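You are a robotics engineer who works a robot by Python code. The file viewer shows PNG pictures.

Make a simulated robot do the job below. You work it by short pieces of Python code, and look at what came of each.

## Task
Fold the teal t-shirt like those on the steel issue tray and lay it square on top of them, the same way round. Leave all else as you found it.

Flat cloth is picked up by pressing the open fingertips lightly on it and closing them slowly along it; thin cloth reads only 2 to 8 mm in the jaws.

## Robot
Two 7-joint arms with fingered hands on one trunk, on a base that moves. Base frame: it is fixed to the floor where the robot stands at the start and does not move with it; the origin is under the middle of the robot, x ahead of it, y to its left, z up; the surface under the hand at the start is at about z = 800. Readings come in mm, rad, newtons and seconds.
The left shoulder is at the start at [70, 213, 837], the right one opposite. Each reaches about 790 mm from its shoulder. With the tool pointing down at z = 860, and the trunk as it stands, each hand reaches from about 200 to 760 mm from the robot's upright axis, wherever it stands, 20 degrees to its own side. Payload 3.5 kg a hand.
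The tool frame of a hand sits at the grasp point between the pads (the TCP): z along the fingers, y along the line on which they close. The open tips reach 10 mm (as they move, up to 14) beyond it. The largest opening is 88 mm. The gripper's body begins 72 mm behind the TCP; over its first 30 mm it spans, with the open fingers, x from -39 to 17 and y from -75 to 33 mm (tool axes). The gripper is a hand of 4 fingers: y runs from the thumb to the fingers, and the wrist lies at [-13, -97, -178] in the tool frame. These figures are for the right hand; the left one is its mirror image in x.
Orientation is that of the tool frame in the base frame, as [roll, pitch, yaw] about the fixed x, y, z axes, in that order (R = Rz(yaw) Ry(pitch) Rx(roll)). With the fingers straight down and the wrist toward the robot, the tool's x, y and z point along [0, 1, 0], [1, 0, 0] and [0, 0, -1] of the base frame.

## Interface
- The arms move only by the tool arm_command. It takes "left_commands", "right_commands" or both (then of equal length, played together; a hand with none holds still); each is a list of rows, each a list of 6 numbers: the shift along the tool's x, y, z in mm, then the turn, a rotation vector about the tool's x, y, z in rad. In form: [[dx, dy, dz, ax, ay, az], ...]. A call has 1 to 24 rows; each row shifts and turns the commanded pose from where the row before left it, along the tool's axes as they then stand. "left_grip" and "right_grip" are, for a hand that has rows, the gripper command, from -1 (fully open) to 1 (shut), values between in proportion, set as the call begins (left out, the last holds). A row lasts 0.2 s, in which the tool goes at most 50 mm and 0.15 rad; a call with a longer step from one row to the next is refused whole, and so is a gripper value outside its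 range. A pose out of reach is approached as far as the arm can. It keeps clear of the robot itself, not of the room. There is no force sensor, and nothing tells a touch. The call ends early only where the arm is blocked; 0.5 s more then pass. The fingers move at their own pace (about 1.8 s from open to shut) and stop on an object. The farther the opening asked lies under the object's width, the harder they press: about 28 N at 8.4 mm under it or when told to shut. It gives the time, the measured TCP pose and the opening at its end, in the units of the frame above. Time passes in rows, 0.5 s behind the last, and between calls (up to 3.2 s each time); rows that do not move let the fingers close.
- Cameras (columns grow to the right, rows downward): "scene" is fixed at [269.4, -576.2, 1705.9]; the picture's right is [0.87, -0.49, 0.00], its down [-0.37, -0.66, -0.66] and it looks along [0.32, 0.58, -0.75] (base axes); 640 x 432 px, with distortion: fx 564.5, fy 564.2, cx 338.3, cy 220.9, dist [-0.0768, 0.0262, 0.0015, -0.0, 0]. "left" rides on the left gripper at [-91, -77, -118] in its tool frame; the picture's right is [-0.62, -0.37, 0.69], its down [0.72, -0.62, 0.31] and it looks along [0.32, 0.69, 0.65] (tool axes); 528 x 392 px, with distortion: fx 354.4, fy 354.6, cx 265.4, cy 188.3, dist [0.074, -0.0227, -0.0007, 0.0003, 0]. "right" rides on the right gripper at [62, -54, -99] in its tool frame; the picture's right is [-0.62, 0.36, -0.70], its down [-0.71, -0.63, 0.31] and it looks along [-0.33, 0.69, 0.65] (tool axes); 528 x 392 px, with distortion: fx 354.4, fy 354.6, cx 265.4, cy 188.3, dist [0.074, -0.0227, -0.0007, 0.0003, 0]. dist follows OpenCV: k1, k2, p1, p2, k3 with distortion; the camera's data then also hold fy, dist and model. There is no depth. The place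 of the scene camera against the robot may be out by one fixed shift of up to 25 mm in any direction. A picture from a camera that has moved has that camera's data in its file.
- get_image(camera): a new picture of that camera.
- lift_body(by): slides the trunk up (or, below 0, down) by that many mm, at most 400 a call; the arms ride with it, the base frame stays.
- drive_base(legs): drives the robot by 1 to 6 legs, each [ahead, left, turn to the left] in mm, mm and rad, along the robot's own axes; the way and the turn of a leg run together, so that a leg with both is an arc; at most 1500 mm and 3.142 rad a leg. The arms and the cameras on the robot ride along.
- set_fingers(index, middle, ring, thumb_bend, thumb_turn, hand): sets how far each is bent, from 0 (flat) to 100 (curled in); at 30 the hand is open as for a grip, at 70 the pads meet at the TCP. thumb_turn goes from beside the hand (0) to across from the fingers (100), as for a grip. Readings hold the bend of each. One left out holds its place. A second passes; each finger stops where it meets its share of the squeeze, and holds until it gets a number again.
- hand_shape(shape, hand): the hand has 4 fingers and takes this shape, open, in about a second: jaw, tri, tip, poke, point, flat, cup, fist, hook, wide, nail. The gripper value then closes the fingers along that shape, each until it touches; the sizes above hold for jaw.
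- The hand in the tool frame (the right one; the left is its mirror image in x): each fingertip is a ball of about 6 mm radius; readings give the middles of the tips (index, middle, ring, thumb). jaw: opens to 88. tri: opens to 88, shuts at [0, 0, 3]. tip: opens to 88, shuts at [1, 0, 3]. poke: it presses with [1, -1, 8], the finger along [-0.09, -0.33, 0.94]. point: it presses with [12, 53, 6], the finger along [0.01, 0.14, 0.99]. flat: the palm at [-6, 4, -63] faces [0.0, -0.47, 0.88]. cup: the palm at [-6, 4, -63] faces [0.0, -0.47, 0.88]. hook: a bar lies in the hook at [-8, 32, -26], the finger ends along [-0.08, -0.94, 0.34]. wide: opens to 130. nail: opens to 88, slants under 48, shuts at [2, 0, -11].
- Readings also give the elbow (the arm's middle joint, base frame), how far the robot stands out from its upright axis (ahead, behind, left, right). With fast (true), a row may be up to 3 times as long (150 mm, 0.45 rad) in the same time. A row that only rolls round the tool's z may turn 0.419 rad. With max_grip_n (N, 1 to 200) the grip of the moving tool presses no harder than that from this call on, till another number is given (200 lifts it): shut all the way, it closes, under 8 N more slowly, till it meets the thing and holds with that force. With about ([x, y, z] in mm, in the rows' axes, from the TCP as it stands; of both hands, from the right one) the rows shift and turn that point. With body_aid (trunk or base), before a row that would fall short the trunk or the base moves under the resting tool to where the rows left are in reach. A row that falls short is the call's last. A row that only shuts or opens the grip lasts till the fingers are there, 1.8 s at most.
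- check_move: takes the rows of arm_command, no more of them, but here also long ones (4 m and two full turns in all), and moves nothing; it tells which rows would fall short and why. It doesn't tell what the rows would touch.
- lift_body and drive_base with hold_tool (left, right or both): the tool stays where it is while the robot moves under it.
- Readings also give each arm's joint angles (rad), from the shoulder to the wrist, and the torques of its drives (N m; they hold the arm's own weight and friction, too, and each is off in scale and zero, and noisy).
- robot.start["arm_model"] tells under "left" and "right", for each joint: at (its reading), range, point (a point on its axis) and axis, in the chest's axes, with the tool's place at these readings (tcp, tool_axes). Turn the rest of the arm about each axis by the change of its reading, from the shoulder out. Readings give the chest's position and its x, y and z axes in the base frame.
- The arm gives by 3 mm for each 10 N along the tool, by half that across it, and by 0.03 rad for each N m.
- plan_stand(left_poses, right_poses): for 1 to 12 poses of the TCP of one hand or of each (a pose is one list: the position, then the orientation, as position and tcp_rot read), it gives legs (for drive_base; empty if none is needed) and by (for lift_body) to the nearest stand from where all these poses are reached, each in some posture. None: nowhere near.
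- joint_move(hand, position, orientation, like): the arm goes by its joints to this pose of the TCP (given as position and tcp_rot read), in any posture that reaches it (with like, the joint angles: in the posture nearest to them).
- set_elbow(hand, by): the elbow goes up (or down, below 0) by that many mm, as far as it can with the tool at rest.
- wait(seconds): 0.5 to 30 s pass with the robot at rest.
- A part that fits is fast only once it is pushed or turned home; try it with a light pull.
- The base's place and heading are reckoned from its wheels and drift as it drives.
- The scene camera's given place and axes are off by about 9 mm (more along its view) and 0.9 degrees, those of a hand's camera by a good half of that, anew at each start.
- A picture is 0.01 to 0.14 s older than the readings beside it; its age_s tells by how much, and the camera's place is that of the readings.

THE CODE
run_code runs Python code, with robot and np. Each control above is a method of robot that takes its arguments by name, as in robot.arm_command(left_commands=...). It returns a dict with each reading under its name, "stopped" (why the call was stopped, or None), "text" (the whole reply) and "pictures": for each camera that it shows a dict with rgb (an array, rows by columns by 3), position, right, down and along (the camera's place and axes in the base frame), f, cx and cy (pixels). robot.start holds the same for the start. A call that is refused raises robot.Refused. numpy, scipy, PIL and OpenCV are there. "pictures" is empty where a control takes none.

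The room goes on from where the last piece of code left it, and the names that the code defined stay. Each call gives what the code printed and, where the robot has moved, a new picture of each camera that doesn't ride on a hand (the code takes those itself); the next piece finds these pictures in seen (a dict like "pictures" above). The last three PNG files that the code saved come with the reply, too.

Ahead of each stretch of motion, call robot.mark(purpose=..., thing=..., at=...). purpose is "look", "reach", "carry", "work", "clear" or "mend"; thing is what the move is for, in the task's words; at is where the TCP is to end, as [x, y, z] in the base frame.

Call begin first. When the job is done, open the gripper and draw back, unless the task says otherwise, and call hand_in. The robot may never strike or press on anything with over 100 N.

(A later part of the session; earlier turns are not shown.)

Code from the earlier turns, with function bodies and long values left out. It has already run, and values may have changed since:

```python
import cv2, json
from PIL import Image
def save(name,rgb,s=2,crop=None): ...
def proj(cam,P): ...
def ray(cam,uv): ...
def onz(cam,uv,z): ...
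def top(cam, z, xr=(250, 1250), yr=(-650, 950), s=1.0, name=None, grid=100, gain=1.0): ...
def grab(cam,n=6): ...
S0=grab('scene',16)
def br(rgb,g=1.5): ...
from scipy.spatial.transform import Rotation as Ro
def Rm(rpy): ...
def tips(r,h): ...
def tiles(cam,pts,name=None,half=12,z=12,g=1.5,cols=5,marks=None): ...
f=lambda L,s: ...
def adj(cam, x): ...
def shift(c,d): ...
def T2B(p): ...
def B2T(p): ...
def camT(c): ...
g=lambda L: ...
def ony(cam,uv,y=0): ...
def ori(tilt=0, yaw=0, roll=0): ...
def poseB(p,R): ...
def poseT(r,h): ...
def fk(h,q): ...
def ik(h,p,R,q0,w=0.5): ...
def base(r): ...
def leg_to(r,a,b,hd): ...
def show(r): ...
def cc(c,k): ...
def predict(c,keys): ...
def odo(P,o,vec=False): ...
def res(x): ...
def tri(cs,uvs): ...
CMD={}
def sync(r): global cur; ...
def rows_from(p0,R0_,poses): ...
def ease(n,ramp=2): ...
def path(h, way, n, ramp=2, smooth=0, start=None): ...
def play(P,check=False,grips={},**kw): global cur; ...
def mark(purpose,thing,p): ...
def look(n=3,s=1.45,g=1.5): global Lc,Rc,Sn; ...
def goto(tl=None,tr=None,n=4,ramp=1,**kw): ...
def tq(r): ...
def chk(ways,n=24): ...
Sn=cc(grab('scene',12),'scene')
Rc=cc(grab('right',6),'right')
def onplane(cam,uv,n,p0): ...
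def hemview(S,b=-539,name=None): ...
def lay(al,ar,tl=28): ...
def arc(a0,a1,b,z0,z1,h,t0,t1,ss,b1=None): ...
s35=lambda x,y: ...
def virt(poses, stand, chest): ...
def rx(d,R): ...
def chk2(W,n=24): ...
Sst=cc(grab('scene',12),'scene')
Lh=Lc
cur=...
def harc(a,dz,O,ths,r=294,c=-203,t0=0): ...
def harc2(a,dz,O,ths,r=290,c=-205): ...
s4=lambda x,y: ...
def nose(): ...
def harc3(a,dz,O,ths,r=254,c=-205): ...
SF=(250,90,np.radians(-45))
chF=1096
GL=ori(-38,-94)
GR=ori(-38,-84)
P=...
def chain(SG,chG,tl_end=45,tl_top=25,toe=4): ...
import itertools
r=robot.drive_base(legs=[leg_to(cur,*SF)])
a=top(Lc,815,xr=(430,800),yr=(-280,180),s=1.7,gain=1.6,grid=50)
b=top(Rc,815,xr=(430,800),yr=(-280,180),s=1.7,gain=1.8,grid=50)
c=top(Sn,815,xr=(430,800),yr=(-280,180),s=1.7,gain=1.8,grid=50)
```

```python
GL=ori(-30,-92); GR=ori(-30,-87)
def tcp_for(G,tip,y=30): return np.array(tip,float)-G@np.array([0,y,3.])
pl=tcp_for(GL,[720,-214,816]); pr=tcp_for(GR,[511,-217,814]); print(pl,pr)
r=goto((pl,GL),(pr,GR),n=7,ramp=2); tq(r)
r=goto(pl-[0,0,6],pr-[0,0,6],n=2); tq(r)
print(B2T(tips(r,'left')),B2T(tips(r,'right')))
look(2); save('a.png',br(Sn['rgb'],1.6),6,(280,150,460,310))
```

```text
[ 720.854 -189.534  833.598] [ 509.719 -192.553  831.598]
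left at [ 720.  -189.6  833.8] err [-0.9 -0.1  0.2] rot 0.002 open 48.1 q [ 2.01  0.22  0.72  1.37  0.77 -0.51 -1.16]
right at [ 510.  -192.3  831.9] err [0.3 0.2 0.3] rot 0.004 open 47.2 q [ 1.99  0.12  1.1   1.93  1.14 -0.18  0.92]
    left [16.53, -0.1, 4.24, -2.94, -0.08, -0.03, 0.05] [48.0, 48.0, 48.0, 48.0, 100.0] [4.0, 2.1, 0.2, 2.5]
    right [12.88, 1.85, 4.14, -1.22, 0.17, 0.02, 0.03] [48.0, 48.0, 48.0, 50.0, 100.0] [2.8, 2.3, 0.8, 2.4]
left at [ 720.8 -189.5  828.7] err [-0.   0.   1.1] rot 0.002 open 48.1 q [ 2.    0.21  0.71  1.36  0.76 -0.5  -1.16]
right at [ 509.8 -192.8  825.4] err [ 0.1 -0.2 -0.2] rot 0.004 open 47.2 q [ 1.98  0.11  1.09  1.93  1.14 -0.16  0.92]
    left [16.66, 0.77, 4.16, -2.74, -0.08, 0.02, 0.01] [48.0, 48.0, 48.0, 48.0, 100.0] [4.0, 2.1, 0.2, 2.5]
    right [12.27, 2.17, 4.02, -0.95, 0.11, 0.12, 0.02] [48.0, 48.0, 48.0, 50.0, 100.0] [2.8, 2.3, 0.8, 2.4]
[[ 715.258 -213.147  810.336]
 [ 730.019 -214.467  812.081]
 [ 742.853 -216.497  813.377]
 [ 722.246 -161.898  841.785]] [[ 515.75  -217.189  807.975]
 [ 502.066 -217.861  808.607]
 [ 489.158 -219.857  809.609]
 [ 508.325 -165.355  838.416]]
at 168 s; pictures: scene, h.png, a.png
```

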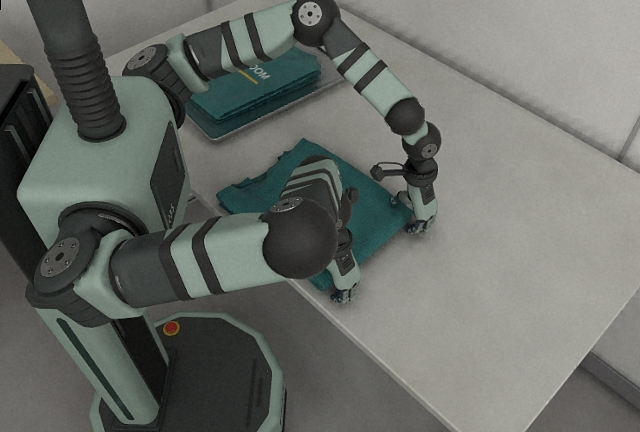

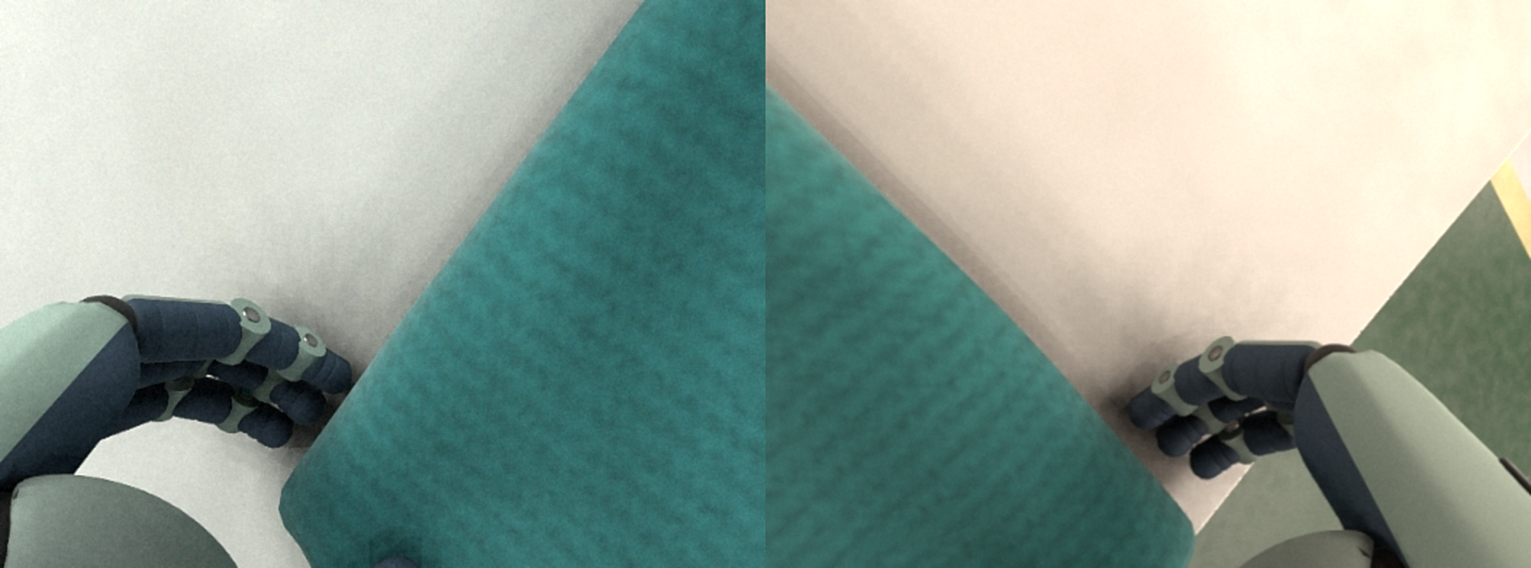

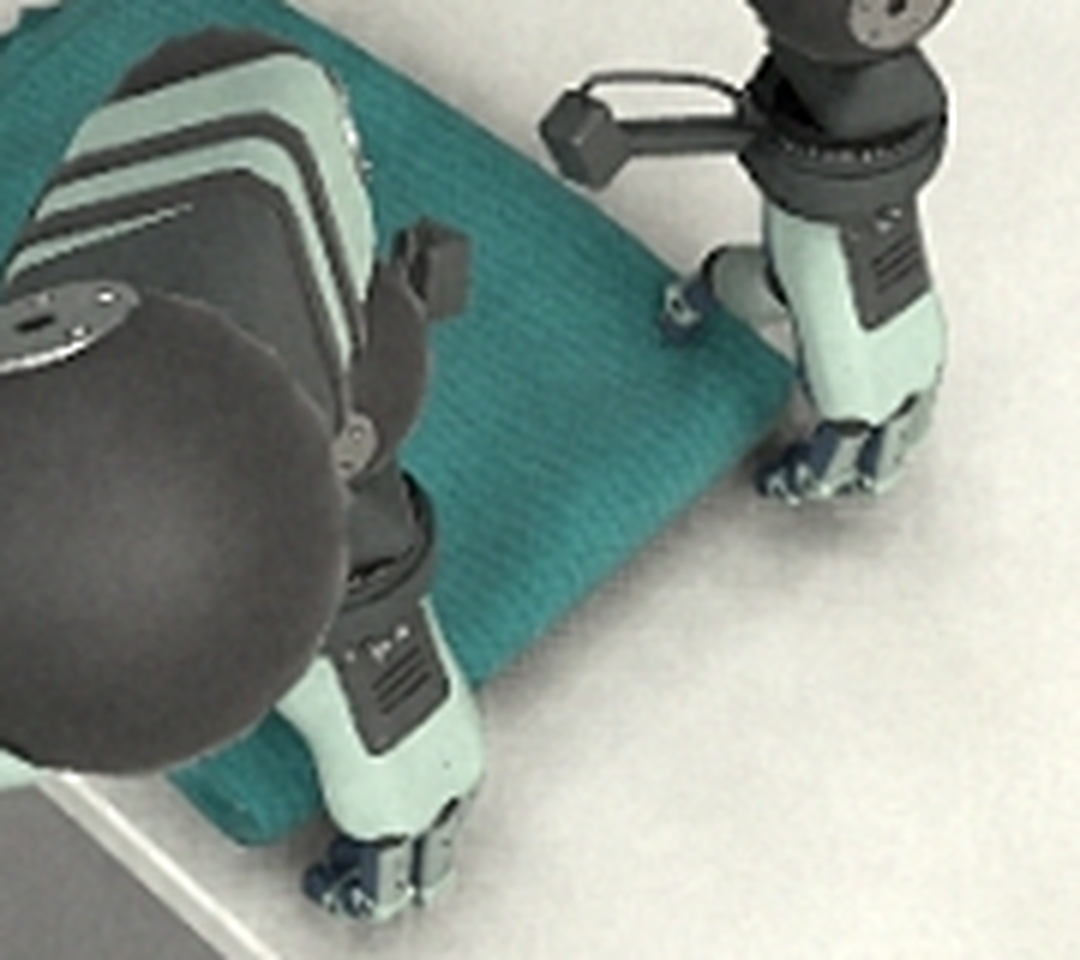

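```python
r=goto(CMD['left'][0]+[0,32,0.3],CMD['right'][0]+[0,34,-1],n=5,ramp=1); tq(r)
print(B2T(tips(r,'left')),B2T(tips(r,'right')))
look(2); print(nose()); save('a.png',br(Sn['rgb'],1.6),6,(280,150,460,310))
```

```text
left at [ 720.4 -157.3  828.8] err [-0.5  0.2  0.9] rot 0.002 open 48.1 q [ 2.05  0.31  0.7   1.52  0.75 -0.43 -1.15]
right at [ 509.4 -158.7  824.7] err [-0.3 -0.2  0.1] rot 0.004 open 47.2 q [ 1.96  0.04  1.15  1.96  1.17 -0.15  1.02]
    left [16.26, 0.38, 4.17, -2.23, -0.04, 0.04, 0.02] [48.0, 48.0, 48.0, 48.0, 100.0] [4.0, 2.1, 0.2, 2.5]
    right [11.86, 2.04, 4.06, -1.42, 0.09, -0.01, -0.05] [48.0, 48.0, 48.0, 50.0, 100.0] [2.8, 2.3, 0.8, 2.4]
[[ 714.819 -180.91   810.436]
 [ 729.58  -182.23   812.181]
 [ 742.414 -184.259  813.477]
 [ 721.807 -129.66   841.885]] [[ 515.416 -183.11   807.275]
 [ 501.733 -183.783  807.907]
 [ 488.824 -185.779  808.909]
 [ 507.991 -131.276  837.716]]
[np.float64(-151.5), np.float64(-194.0), np.float64(-195.5), np.float64(-188.5), np.float64(-181.5)]
at 169 s; pictures: scene, h.png, a.png
```

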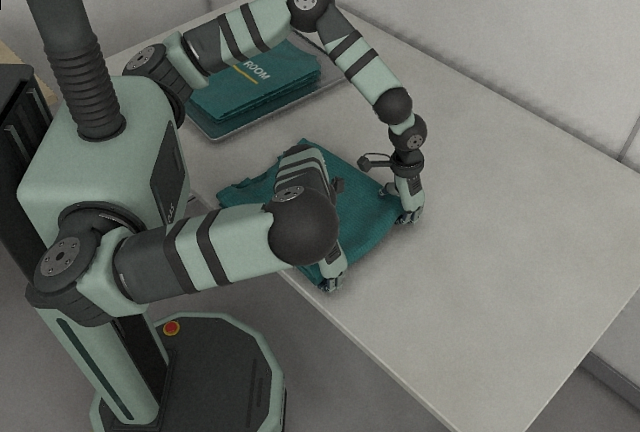

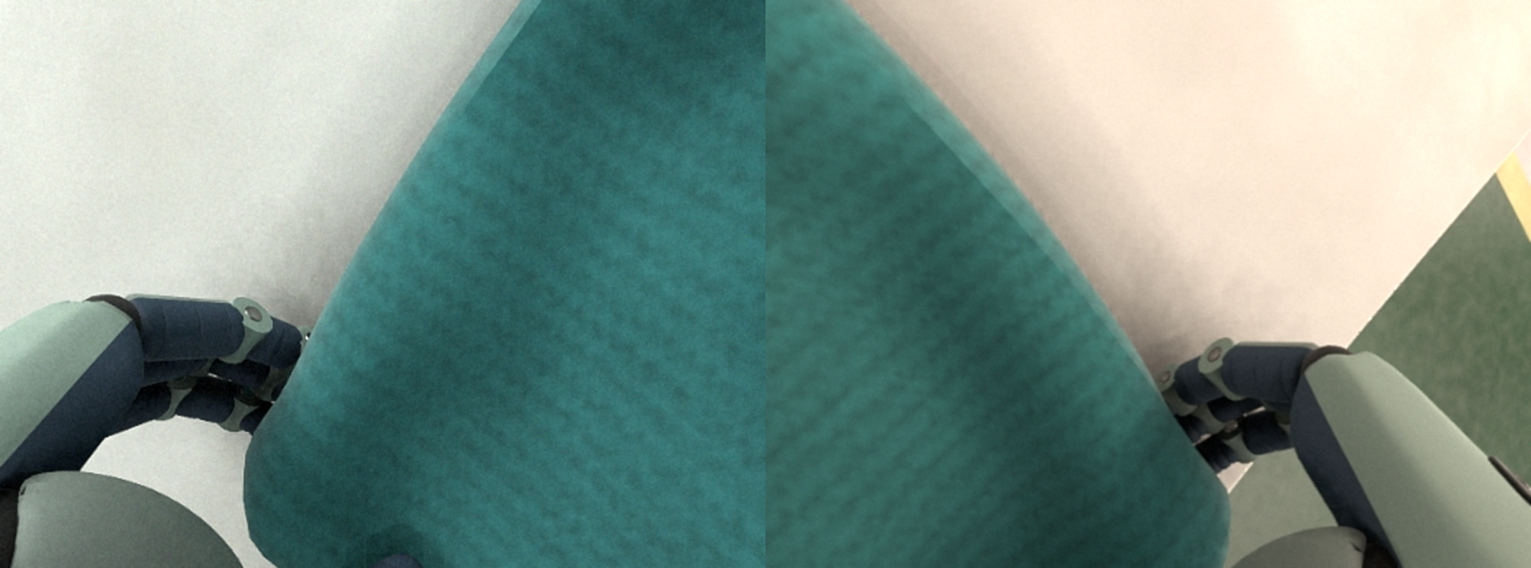

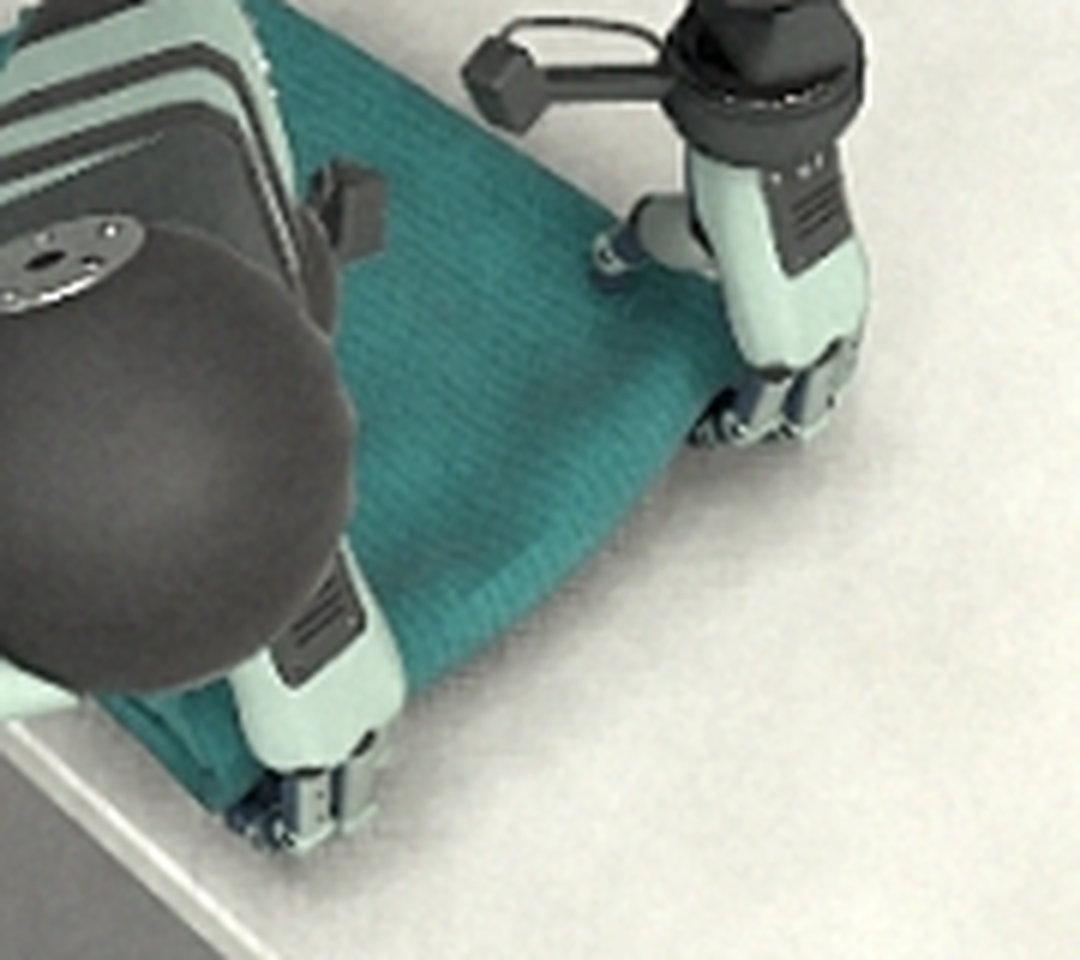

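```python
GL=ori(-25,-92); GR=ori(-25,-87)
r=goto(([720,-166,823],GL),([510,-168,820],GR),n=6,ramp=0,grips={'left':1,'right':1}); tq(r)
for i in range(3):
    if max(r['right_opening'],r['left_opening'])<8: break
    r=robot.wait(seconds=0.5); cur=r; print(r['left_opening'],r['right_opening'])
print(B2T(tips(r,'left')),B2T(tips(r,'right')))
look(1); save('a.png',br(Sn['rgb'],1.6),6,(280,150,460,310))
```

```text
left at [ 719.7 -165.7  824.2] err [-0.3  0.3  1.2] rot 0.006 open 8.3 q [ 2.02  0.37  0.75  1.56  0.72 -0.35 -1.16]
right at [ 510.  -168.   819.6] err [ 0.  -0.  -0.4] rot 0.003 open 8.1 q [ 1.97 -0.    1.13  1.96  1.2  -0.11  1.06]
    left [15.51, -0.04, 4.4, -2.35, -0.15, 0.13, 0.02] [67.0, 68.0, 69.0, 63.0, 100.0] [3.0, 3.1, 1.1, 2.8]
    right [11.69, 1.96, 3.83, -1.14, 0.34, -0.05, 0.02] [65.0, 67.0, 69.0, 65.0, 100.0] [4.4, 2.5, 0.2, 3.4]
1.3 0.0
[[ 715.206 -166.5    820.159]
 [ 729.188 -164.605  820.386]
 [ 742.821 -166.818  824.202]
 [ 720.473 -146.777  829.512]] [[ 515.082 -167.635  816.227]
 [ 499.721 -168.779  815.073]
 [ 487.562 -167.975  819.064]
 [ 507.778 -150.507  823.456]]
at 172 s; pictures: scene, h.png, a.png
```

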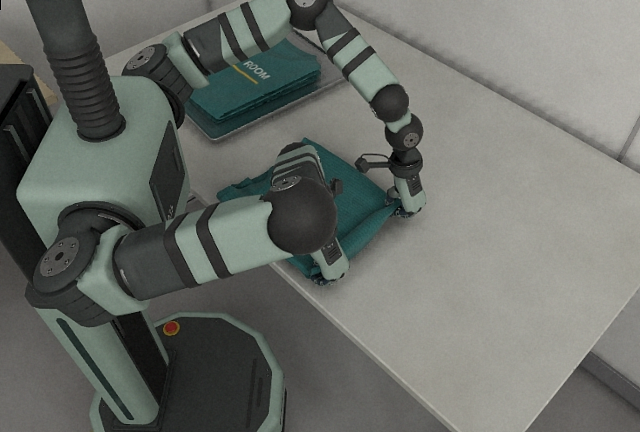

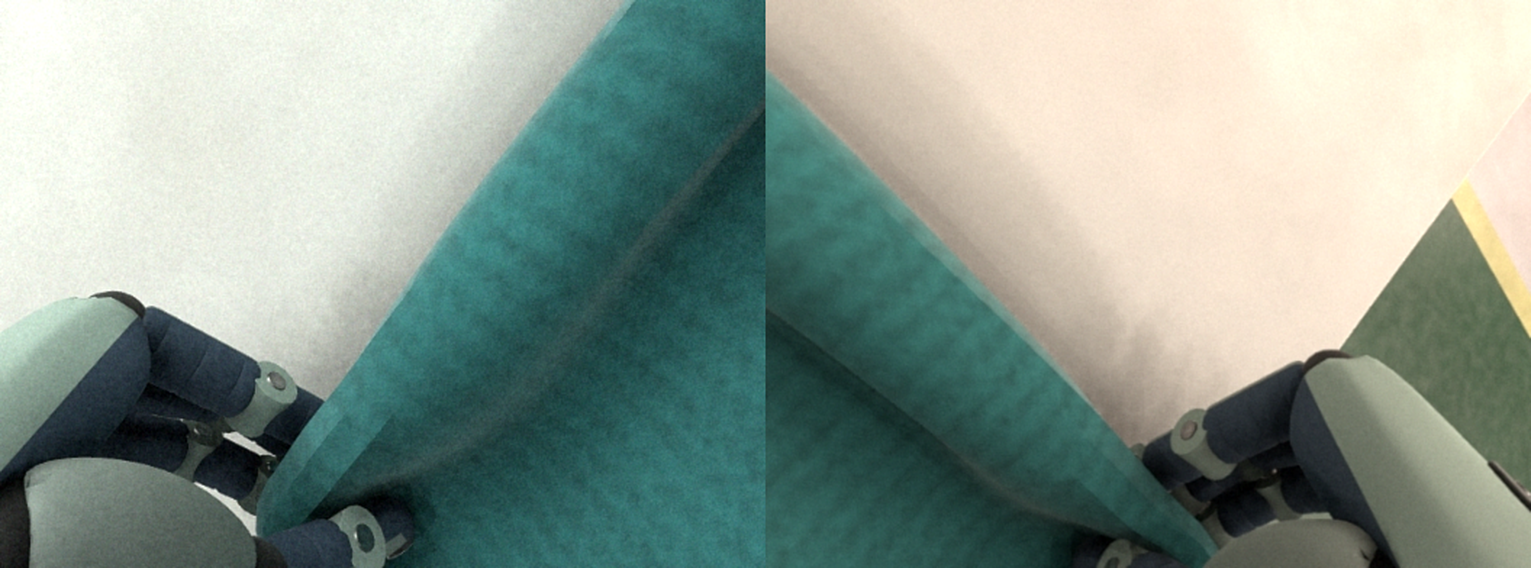

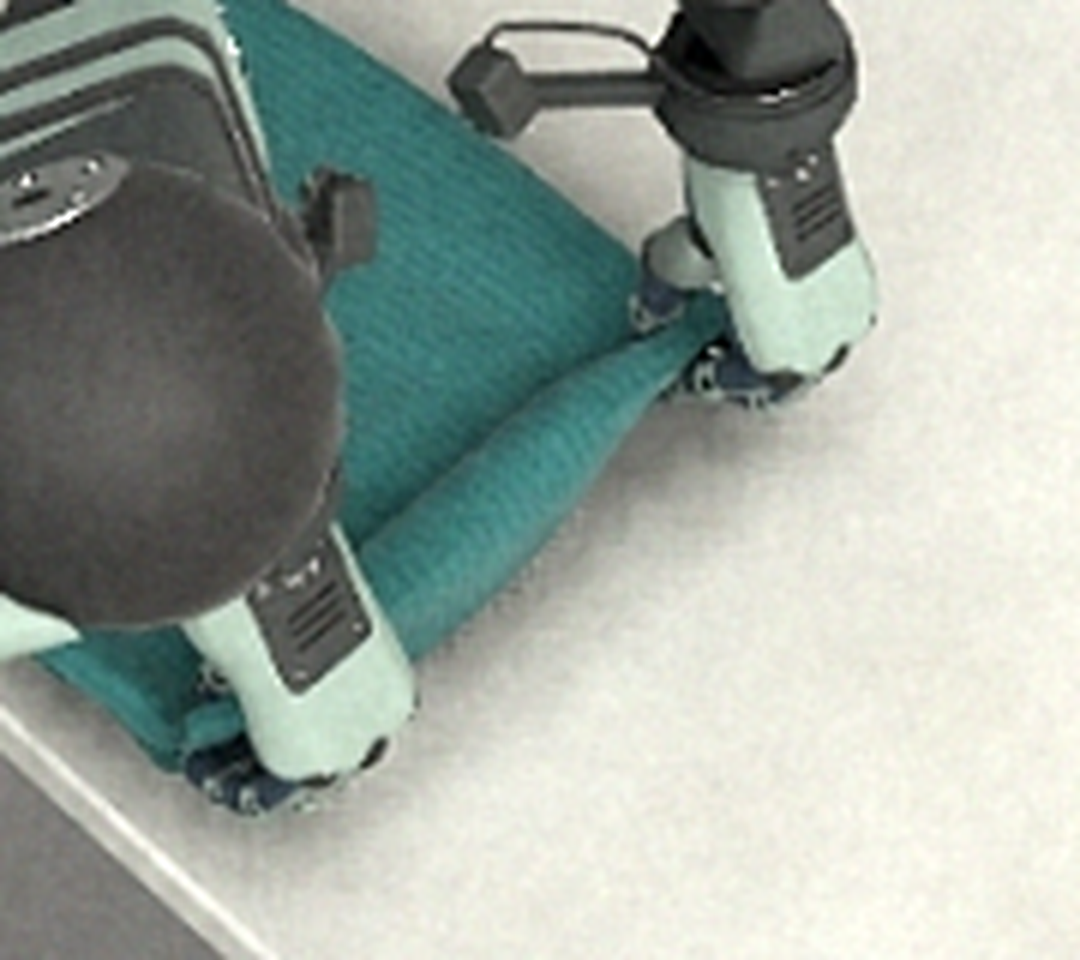

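```python
mark('carry','folded t-shirt',[655,447,868])
P={'left':path('left',[([721,-160,900],ori(-22,-92)),([721,-105,1043],ori(-6,-92))],10,smooth=50),'right':path('right',[([509,-162,897],ori(-22,-87)),([509,-107,1040],ori(-6,-87))],10,smooth=50)}
c=play(P,check=True)
if 'every row is in reach' in c['text']:
    r=play(P); look(2); s1=Sn['rgb'].copy()
    save('a.png',br(s1,1.5),2.2)
```

```text
max step 28.8 0.053 every row is in reach
left fingertips at the last pose, as now bent (base frame): [[717.0, 94.0, 1041.0], [730.0, 97.0, 1041.0], [744.0, 101.0, 1044.0], [717.0, 110.0, 1042.0]]
right fingertips at the last pose, as now bent (base frame): [[524.0, 35.0, 1035.0], [508.0, 31.0, 1036.0], [496.0, 27.0, 1039.0], [513.0, 49.0, 1037.0]]
left at [ 720.7 -104.7 1044. ] err [-0.3  0.3  1. ] rot 0.007 open 0.0 q [ 2.61  0.8   0.83  1.88  0.85 -0.53 -1.18]
right at [ 508.7 -106.7 1039.7] err [-0.3  0.3 -0.3] rot 0.004 open 0.0 q [ 2.79 -0.25  1.34  1.86  1.28 -0.78  1.06]
at 175 s; pictures: scene, h.png, a.png
```

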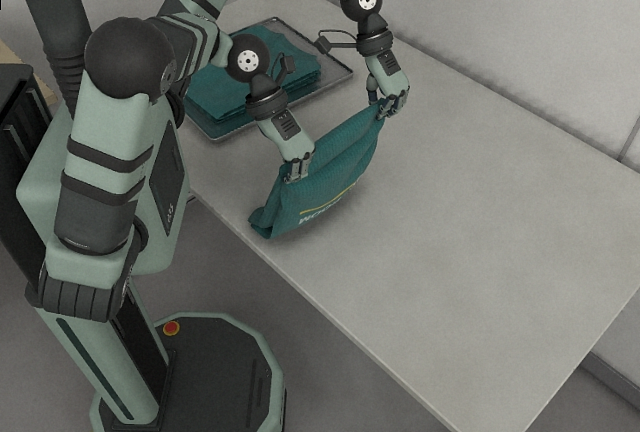

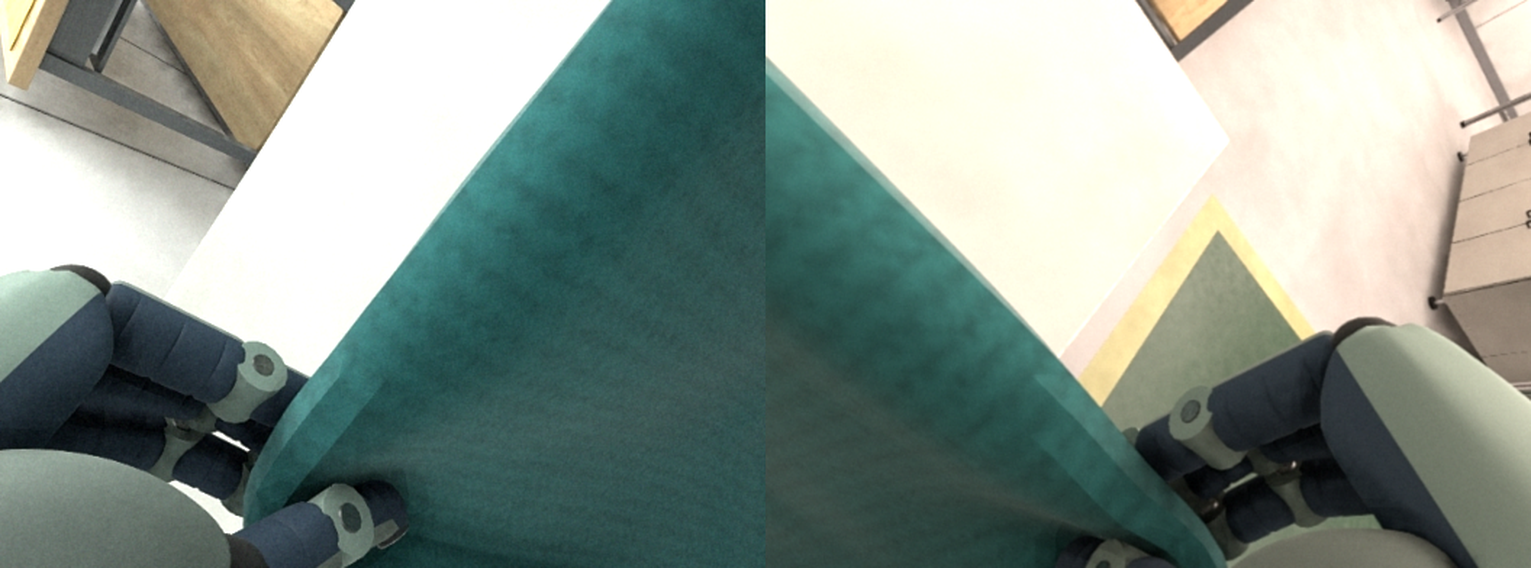

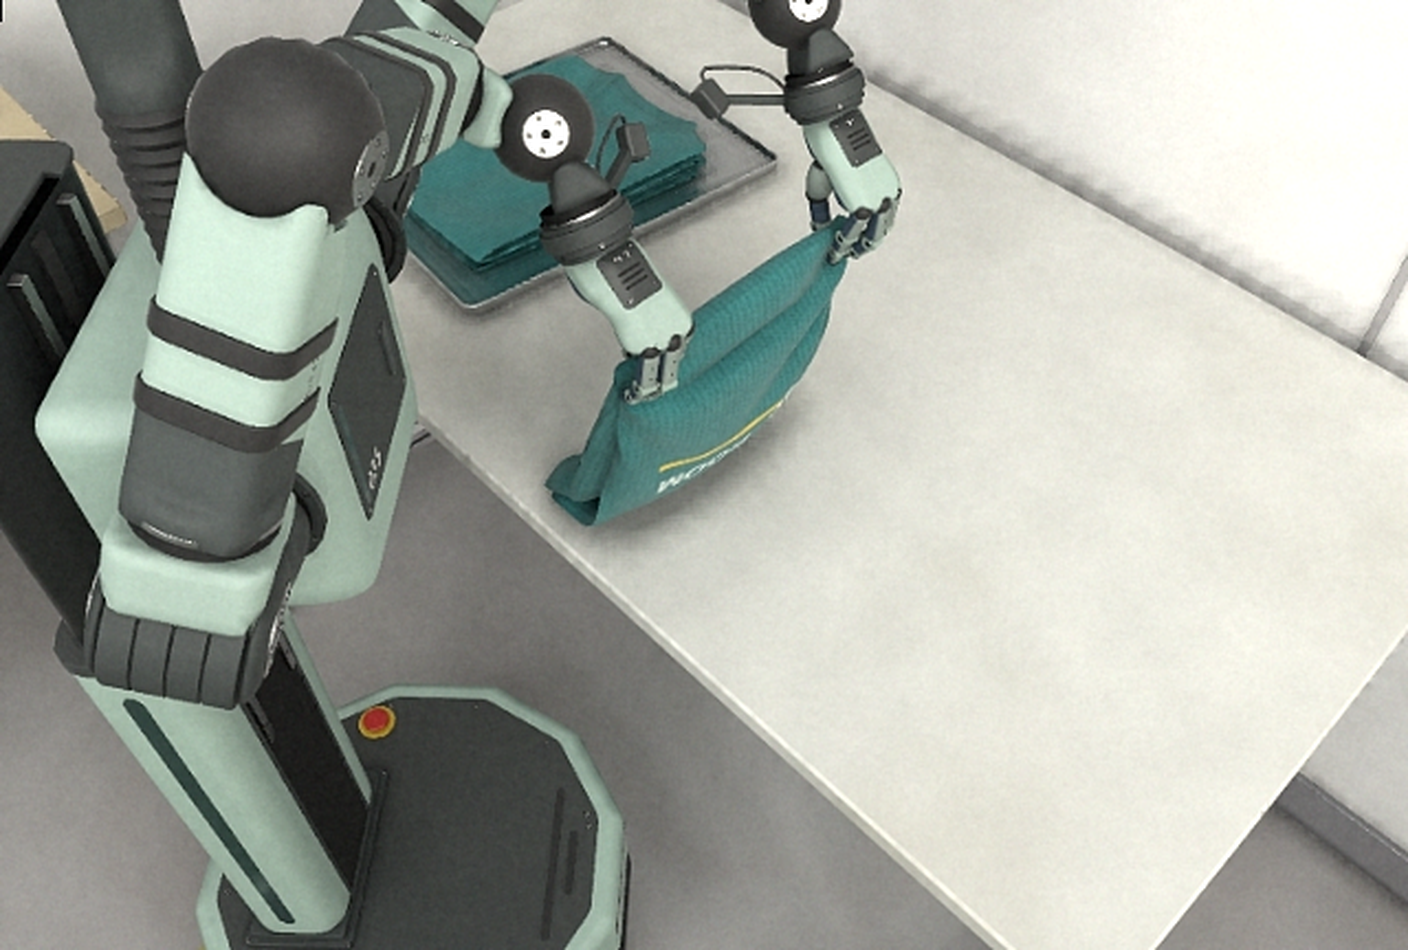

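```python
show(cur)
print(cur['text'])
```

```text
t 174.3 stopped None base [245.673  91.048  -0.792] chest z 1097.1
left [ 720.7 -104.7 1044. ] z [ 0.004  0.111 -0.994] y [-0.035 -0.993 -0.111] open 0.0 q [ 2.61  0.8   0.83  1.88  0.85 -0.53 -1.18] elb [ 679.  240. 1277.]
right [ 508.7 -106.7 1039.7] z [-0.003  0.102 -0.995] y [ 0.05  -0.993 -0.102] open 0.0 q [ 2.79 -0.25  1.34  1.86  1.28 -0.78  1.06] elb [ 287. -110. 1357.]
time: 174.3
left_position: [722.0, 95.5, 1044.0]
left_tcp_rot: [-3.03, 0.0, 0.241]
left_opening: 0.0
left_shape: jaw
left_bend: [70.0, 71.0, 72.0, 63.0, 100.0]
left_fingertips: [[-6.2, 2.0, 3.2], [9.5, 0.2, 4.1], [23.2, 0.1, -0.1], [-2.0, -14.2, 2.5]]
left_joint angles: [2.613, 0.805, 0.831, 1.88, 0.85, -0.534, -1.183]
left_joint torques: [11.04, -4.8, 5.54, -3.49, -0.48, 0.29, -0.01]
left_elbow: [588.1, 416.0, 1276.9]
right_position: [518.5, 35.8, 1039.7]
right_tcp_rot: [-3.039, -0.002, 0.326]
right_opening: 0.0
right_shape: jaw
right_bend: [68.0, 70.0, 71.0, 68.0, 100.0]
right_fingertips: [[6.2, 4.0, 4.3], [-11.4, 3.2, 4.2], [-24.1, 2.2, 2.3], [0.1, -13.6, 3.4]]
right_joint angles: [2.793, -0.246, 1.339, 1.862, 1.285, -0.785, 1.061]
right_joint torques: [6.54, 7.75, 0.76, -3.38, 0.85, 0.1, 0.03]
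right_elbow: [305.9, -27.9, 1357.0]
left joints allow a turn about the tool's z of: [2.967, -2.094]
right joints allow a turn about the tool's z of: [0.0, -4.538]
trunk travel left (down, up): [-660.0, 180.0]
robot x, y, heading: [211.6, 154.5, -0.516]
stands out: [520.0, 260.0, 490.0, 280.0]
chest position: [216.2, 155.6, 1097.1]
chest axes: [[0.8699, -0.4933, -0.0026], [0.4933, 0.8699, -0.0013], [0.0029, -0.0002, 1.0]]
at 175 s; pictures: none, as the robot has not moved
```

```python
mark('carry','folded t-shirt',(615,-106,1217))
r=robot.lift_body(by=175); sync(r); show(r)
look(3)
save('s.png',br(Sn['rgb'],1.3),2.2)
```

```text
t 177.6 stopped None base [245.673  91.048  -0.792] chest z 1272.6
left [ 721.7 -103.5 1217.8] z [ 0.002  0.109 -0.994] y [-0.035 -0.993 -0.109] open 0.0 q [ 2.6   0.82  0.85  1.88  0.87 -0.52 -1.19] elb [ 681.  240. 1449.]
right [ 509.9 -106.8 1213.5] z [-0.005  0.102 -0.995] y [ 0.05  -0.993 -0.102] open 0.0 q [ 2.79 -0.25  1.34  1.87  1.28 -0.78  1.06] elb [ 288. -111. 1532.]
at 179 s; pictures: scene, h.png, s.png
```

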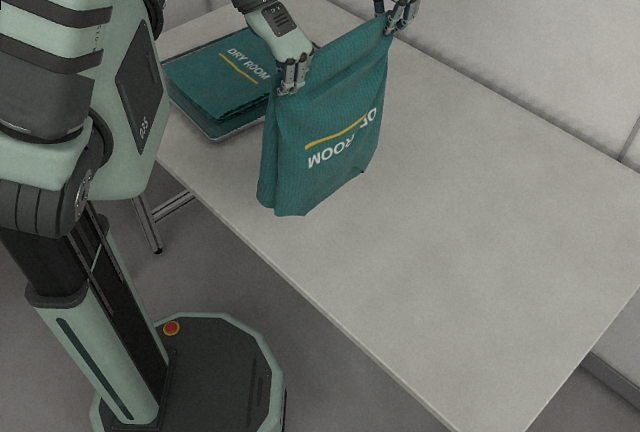

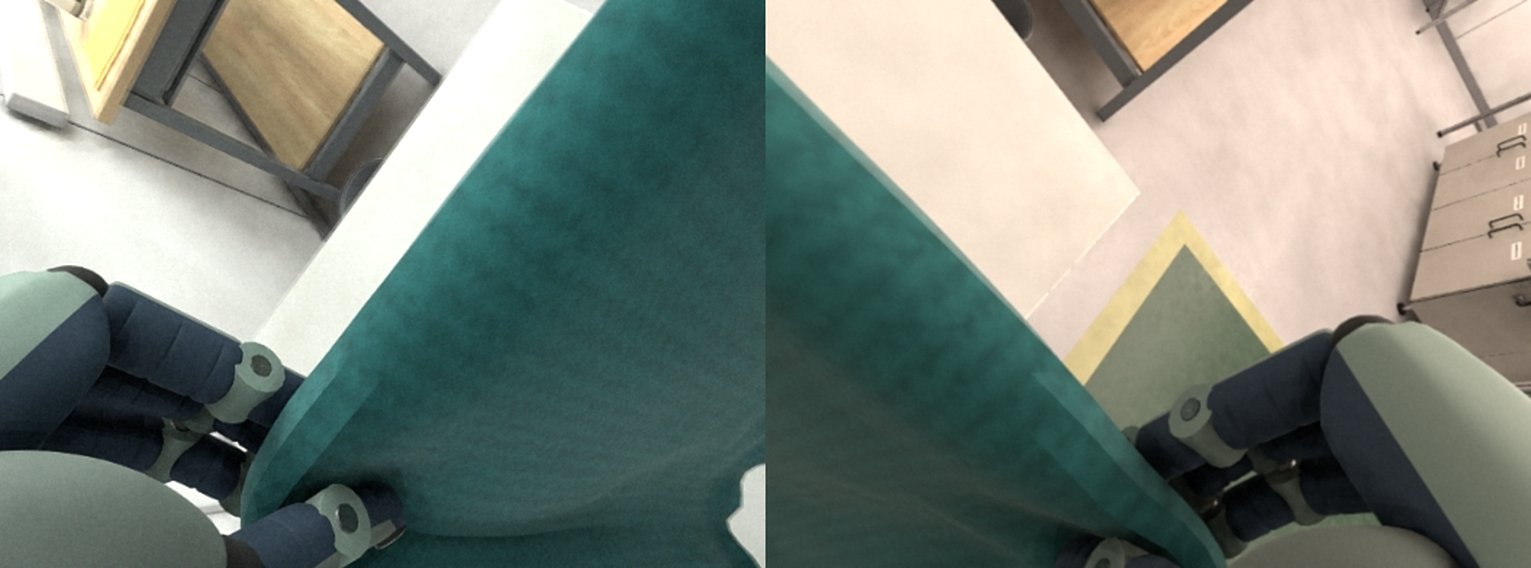

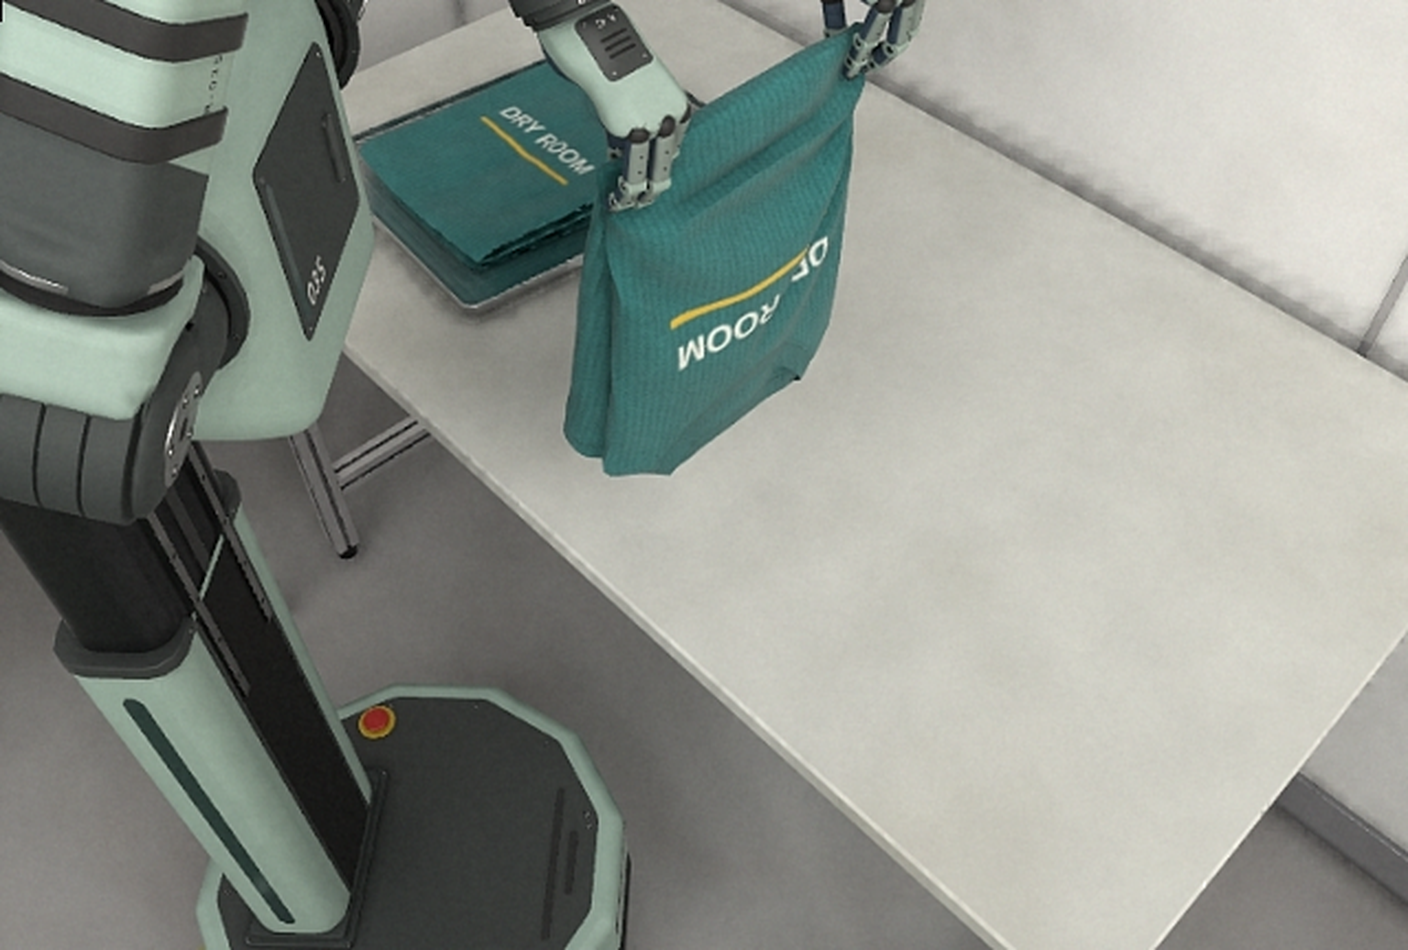

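```python
Sn=cc(grab('scene',8),'scene')
save('s.png',br(Sn['rgb'],1.5),4.5,(230,0,430,230))
pts=np.array([[608,474],[670,474],[800,379],[830,330],[566,435],[600,457],[672,325],[808,250],[600,170],[855,32]])/2.2
for bb in (-125,-105,-85):
    d=ray(Sn,pts); t=(bb-Sn['position'][1])/d[:,1]; print(bb,(Sn['position']+d*t[:,None]).round(0).tolist())
```

```text
-125 [[453.0, -125.0, 991.0], [514.0, -125.0, 942.0], [664.0, -125.0, 947.0], [698.0, -125.0, 982.0], [420.0, -125.0, 1059.0], [447.0, -125.0, 1015.0], [522.0, -125.0, 1098.0], [663.0, -125.0, 1088.0], [470.0, -125.0, 1257.0], [696.0, -125.0, 1260.0]]
-105 [[467.0, -105.0, 963.0], [531.0, -105.0, 912.0], [687.0, -105.0, 917.0], [723.0, -105.0, 954.0], [433.0, -105.0, 1033.0], [461.0, -105.0, 987.0], [539.0, -105.0, 1074.0], [686.0, -105.0, 1064.0], [485.0, -105.0, 1239.0], [721.0, -105.0, 1243.0]]
-85 [[482.0, -85.0, 934.0], [547.0, -85.0, 882.0], [710.0, -85.0, 887.0], [747.0, -85.0, 925.0], [447.0, -85.0, 1007.0], [476.0, -85.0, 960.0], [556.0, -85.0, 1050.0], [709.0, -85.0, 1039.0], [500.0, -85.0, 1221.0], [745.0, -85.0, 1225.0]]
at 179 s; pictures: s.png
```

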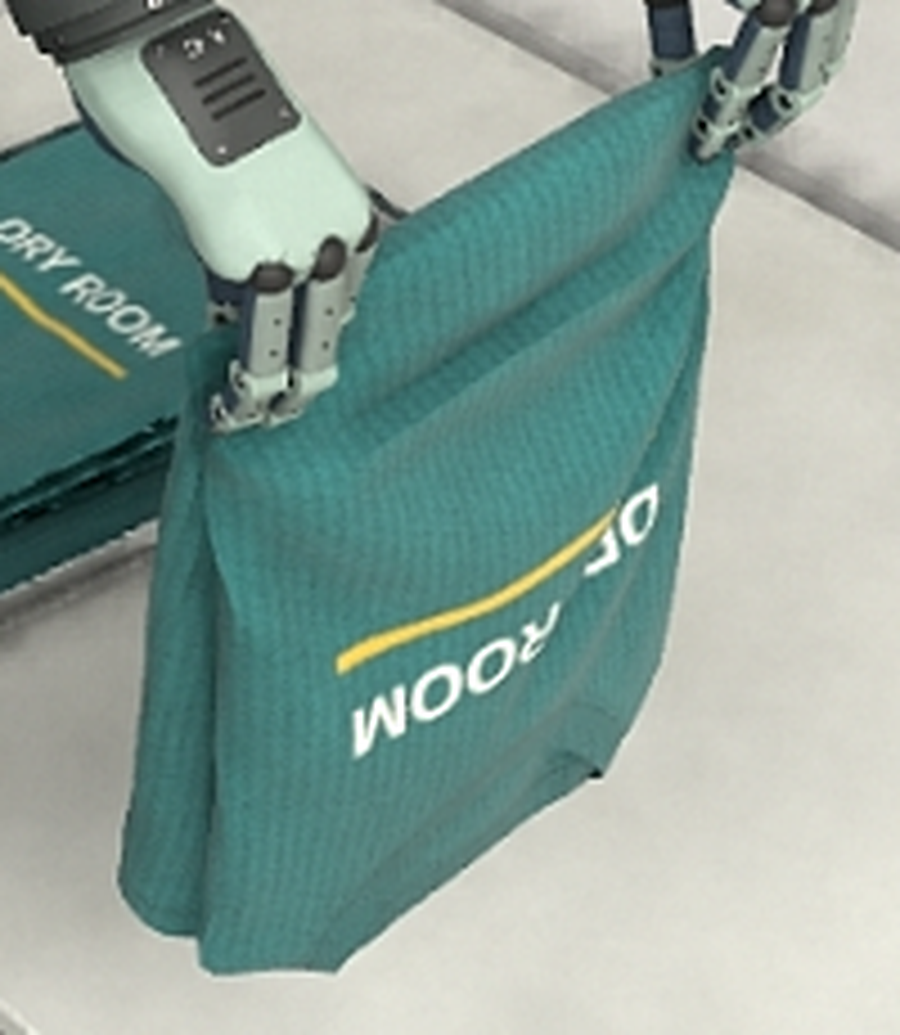

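```python
im=Sst['rgb'].copy()
for p in [(424,794,1449),(424,794,1200),(424,794,1000),(424,794,803)]:
    uv=proj(Sst,np.array(p,float)); print(p,uv)
    if np.isfinite(uv).all(): cv2.circle(im,tuple(int(v) for v in uv),3,(255,0,0),-1)
save('s.png',br(im,1.3),2)
save('s0.png',br(robot.start['pictures']['scene']['rgb'] if 'pictures' in robot.start else robot.start['scene']['rgb'],1.3),2)
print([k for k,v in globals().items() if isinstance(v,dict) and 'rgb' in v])
print(leg_to(cur,225,380,0))
```

```text
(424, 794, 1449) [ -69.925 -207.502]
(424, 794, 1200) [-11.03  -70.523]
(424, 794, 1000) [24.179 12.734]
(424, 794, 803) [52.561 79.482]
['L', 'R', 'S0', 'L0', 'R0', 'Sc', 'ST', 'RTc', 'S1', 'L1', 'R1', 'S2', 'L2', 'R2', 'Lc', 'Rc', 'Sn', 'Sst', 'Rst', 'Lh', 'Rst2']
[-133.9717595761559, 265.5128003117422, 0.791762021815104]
at 179 s; pictures: s.png, s0.png
```

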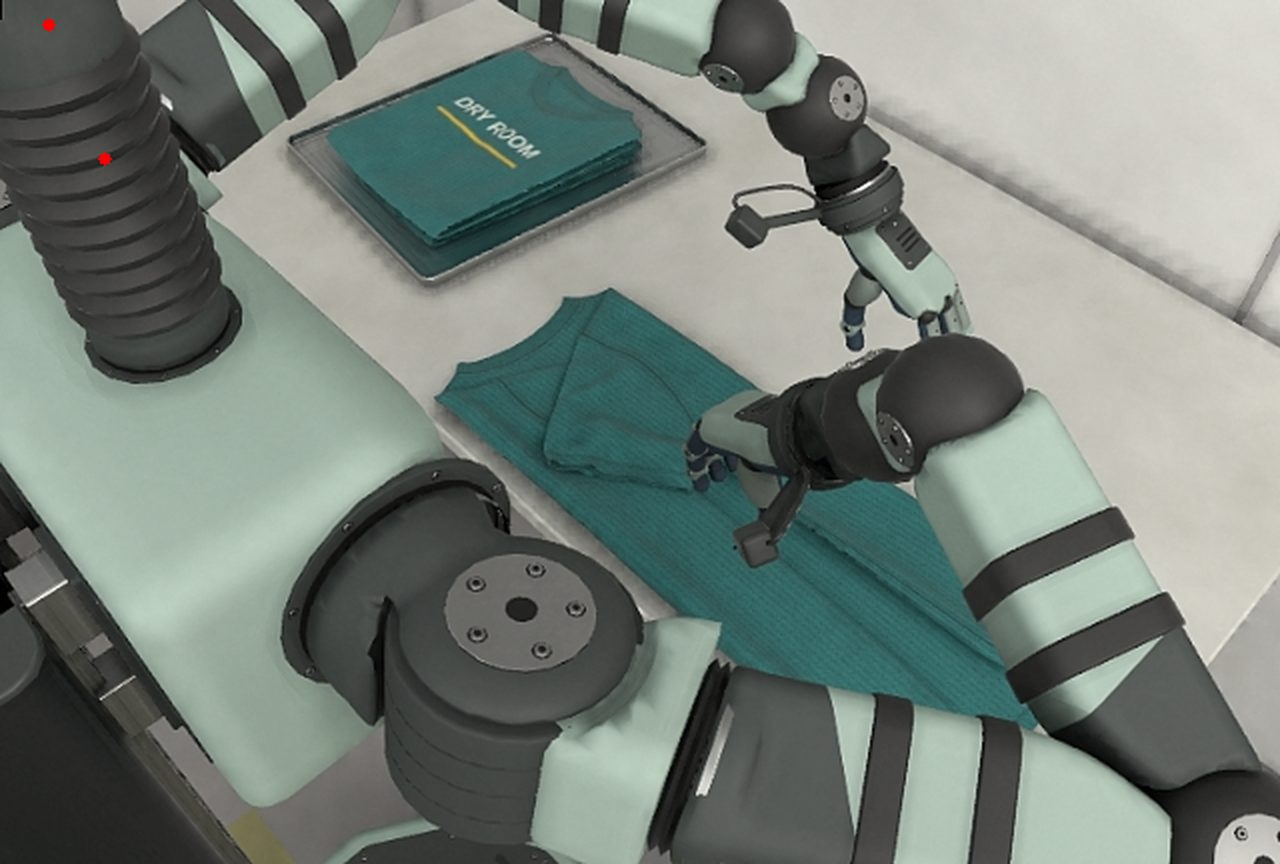

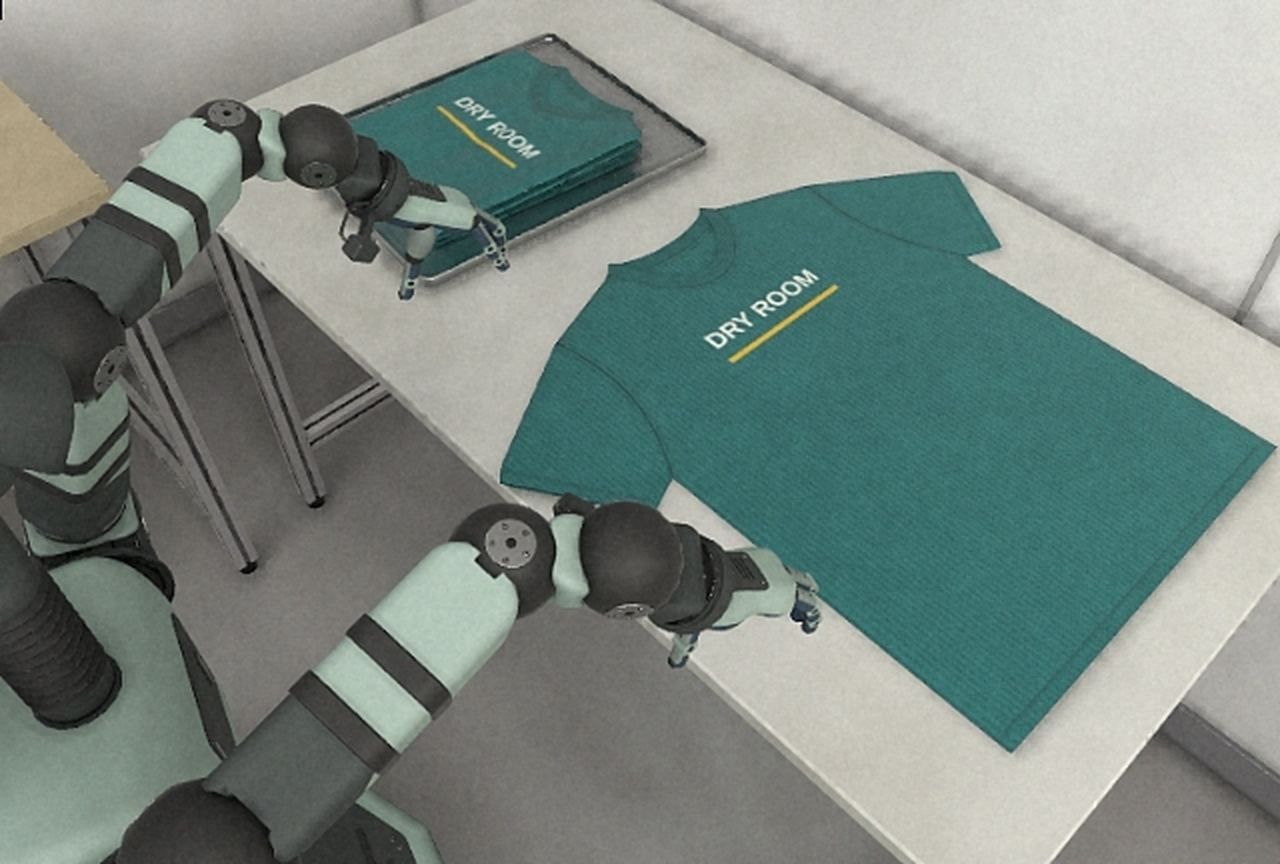

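```python
print(np.allclose(S0['position'],Sn['position']),S0['position'],Sn['position'])
save('s.png',br(S0['rgb'],1.6),5,(0,0,240,220))
print(onz(Sn,np.array([[165,352],[215,325],[290,290]])/2,0).round(0))
for k in ['Lh']:
    print(k,globals()[k]['position'],globals()[k]['along'])
save('l.png',br(Lh['rgb'],1.0),2)
```

```text
False [ 269.4 -576.2 1705.9] [  92.201 -625.641 1700.147]
[[ 501. 1316.    0.]
 [ 621. 1315.    0.]
 [ 800. 1299.    0.]]
Lh [ 547.187 -245.36  1201.444] [ 0.418 -0.635 -0.65 ]
at 179 s; pictures: s.png, l.png
```

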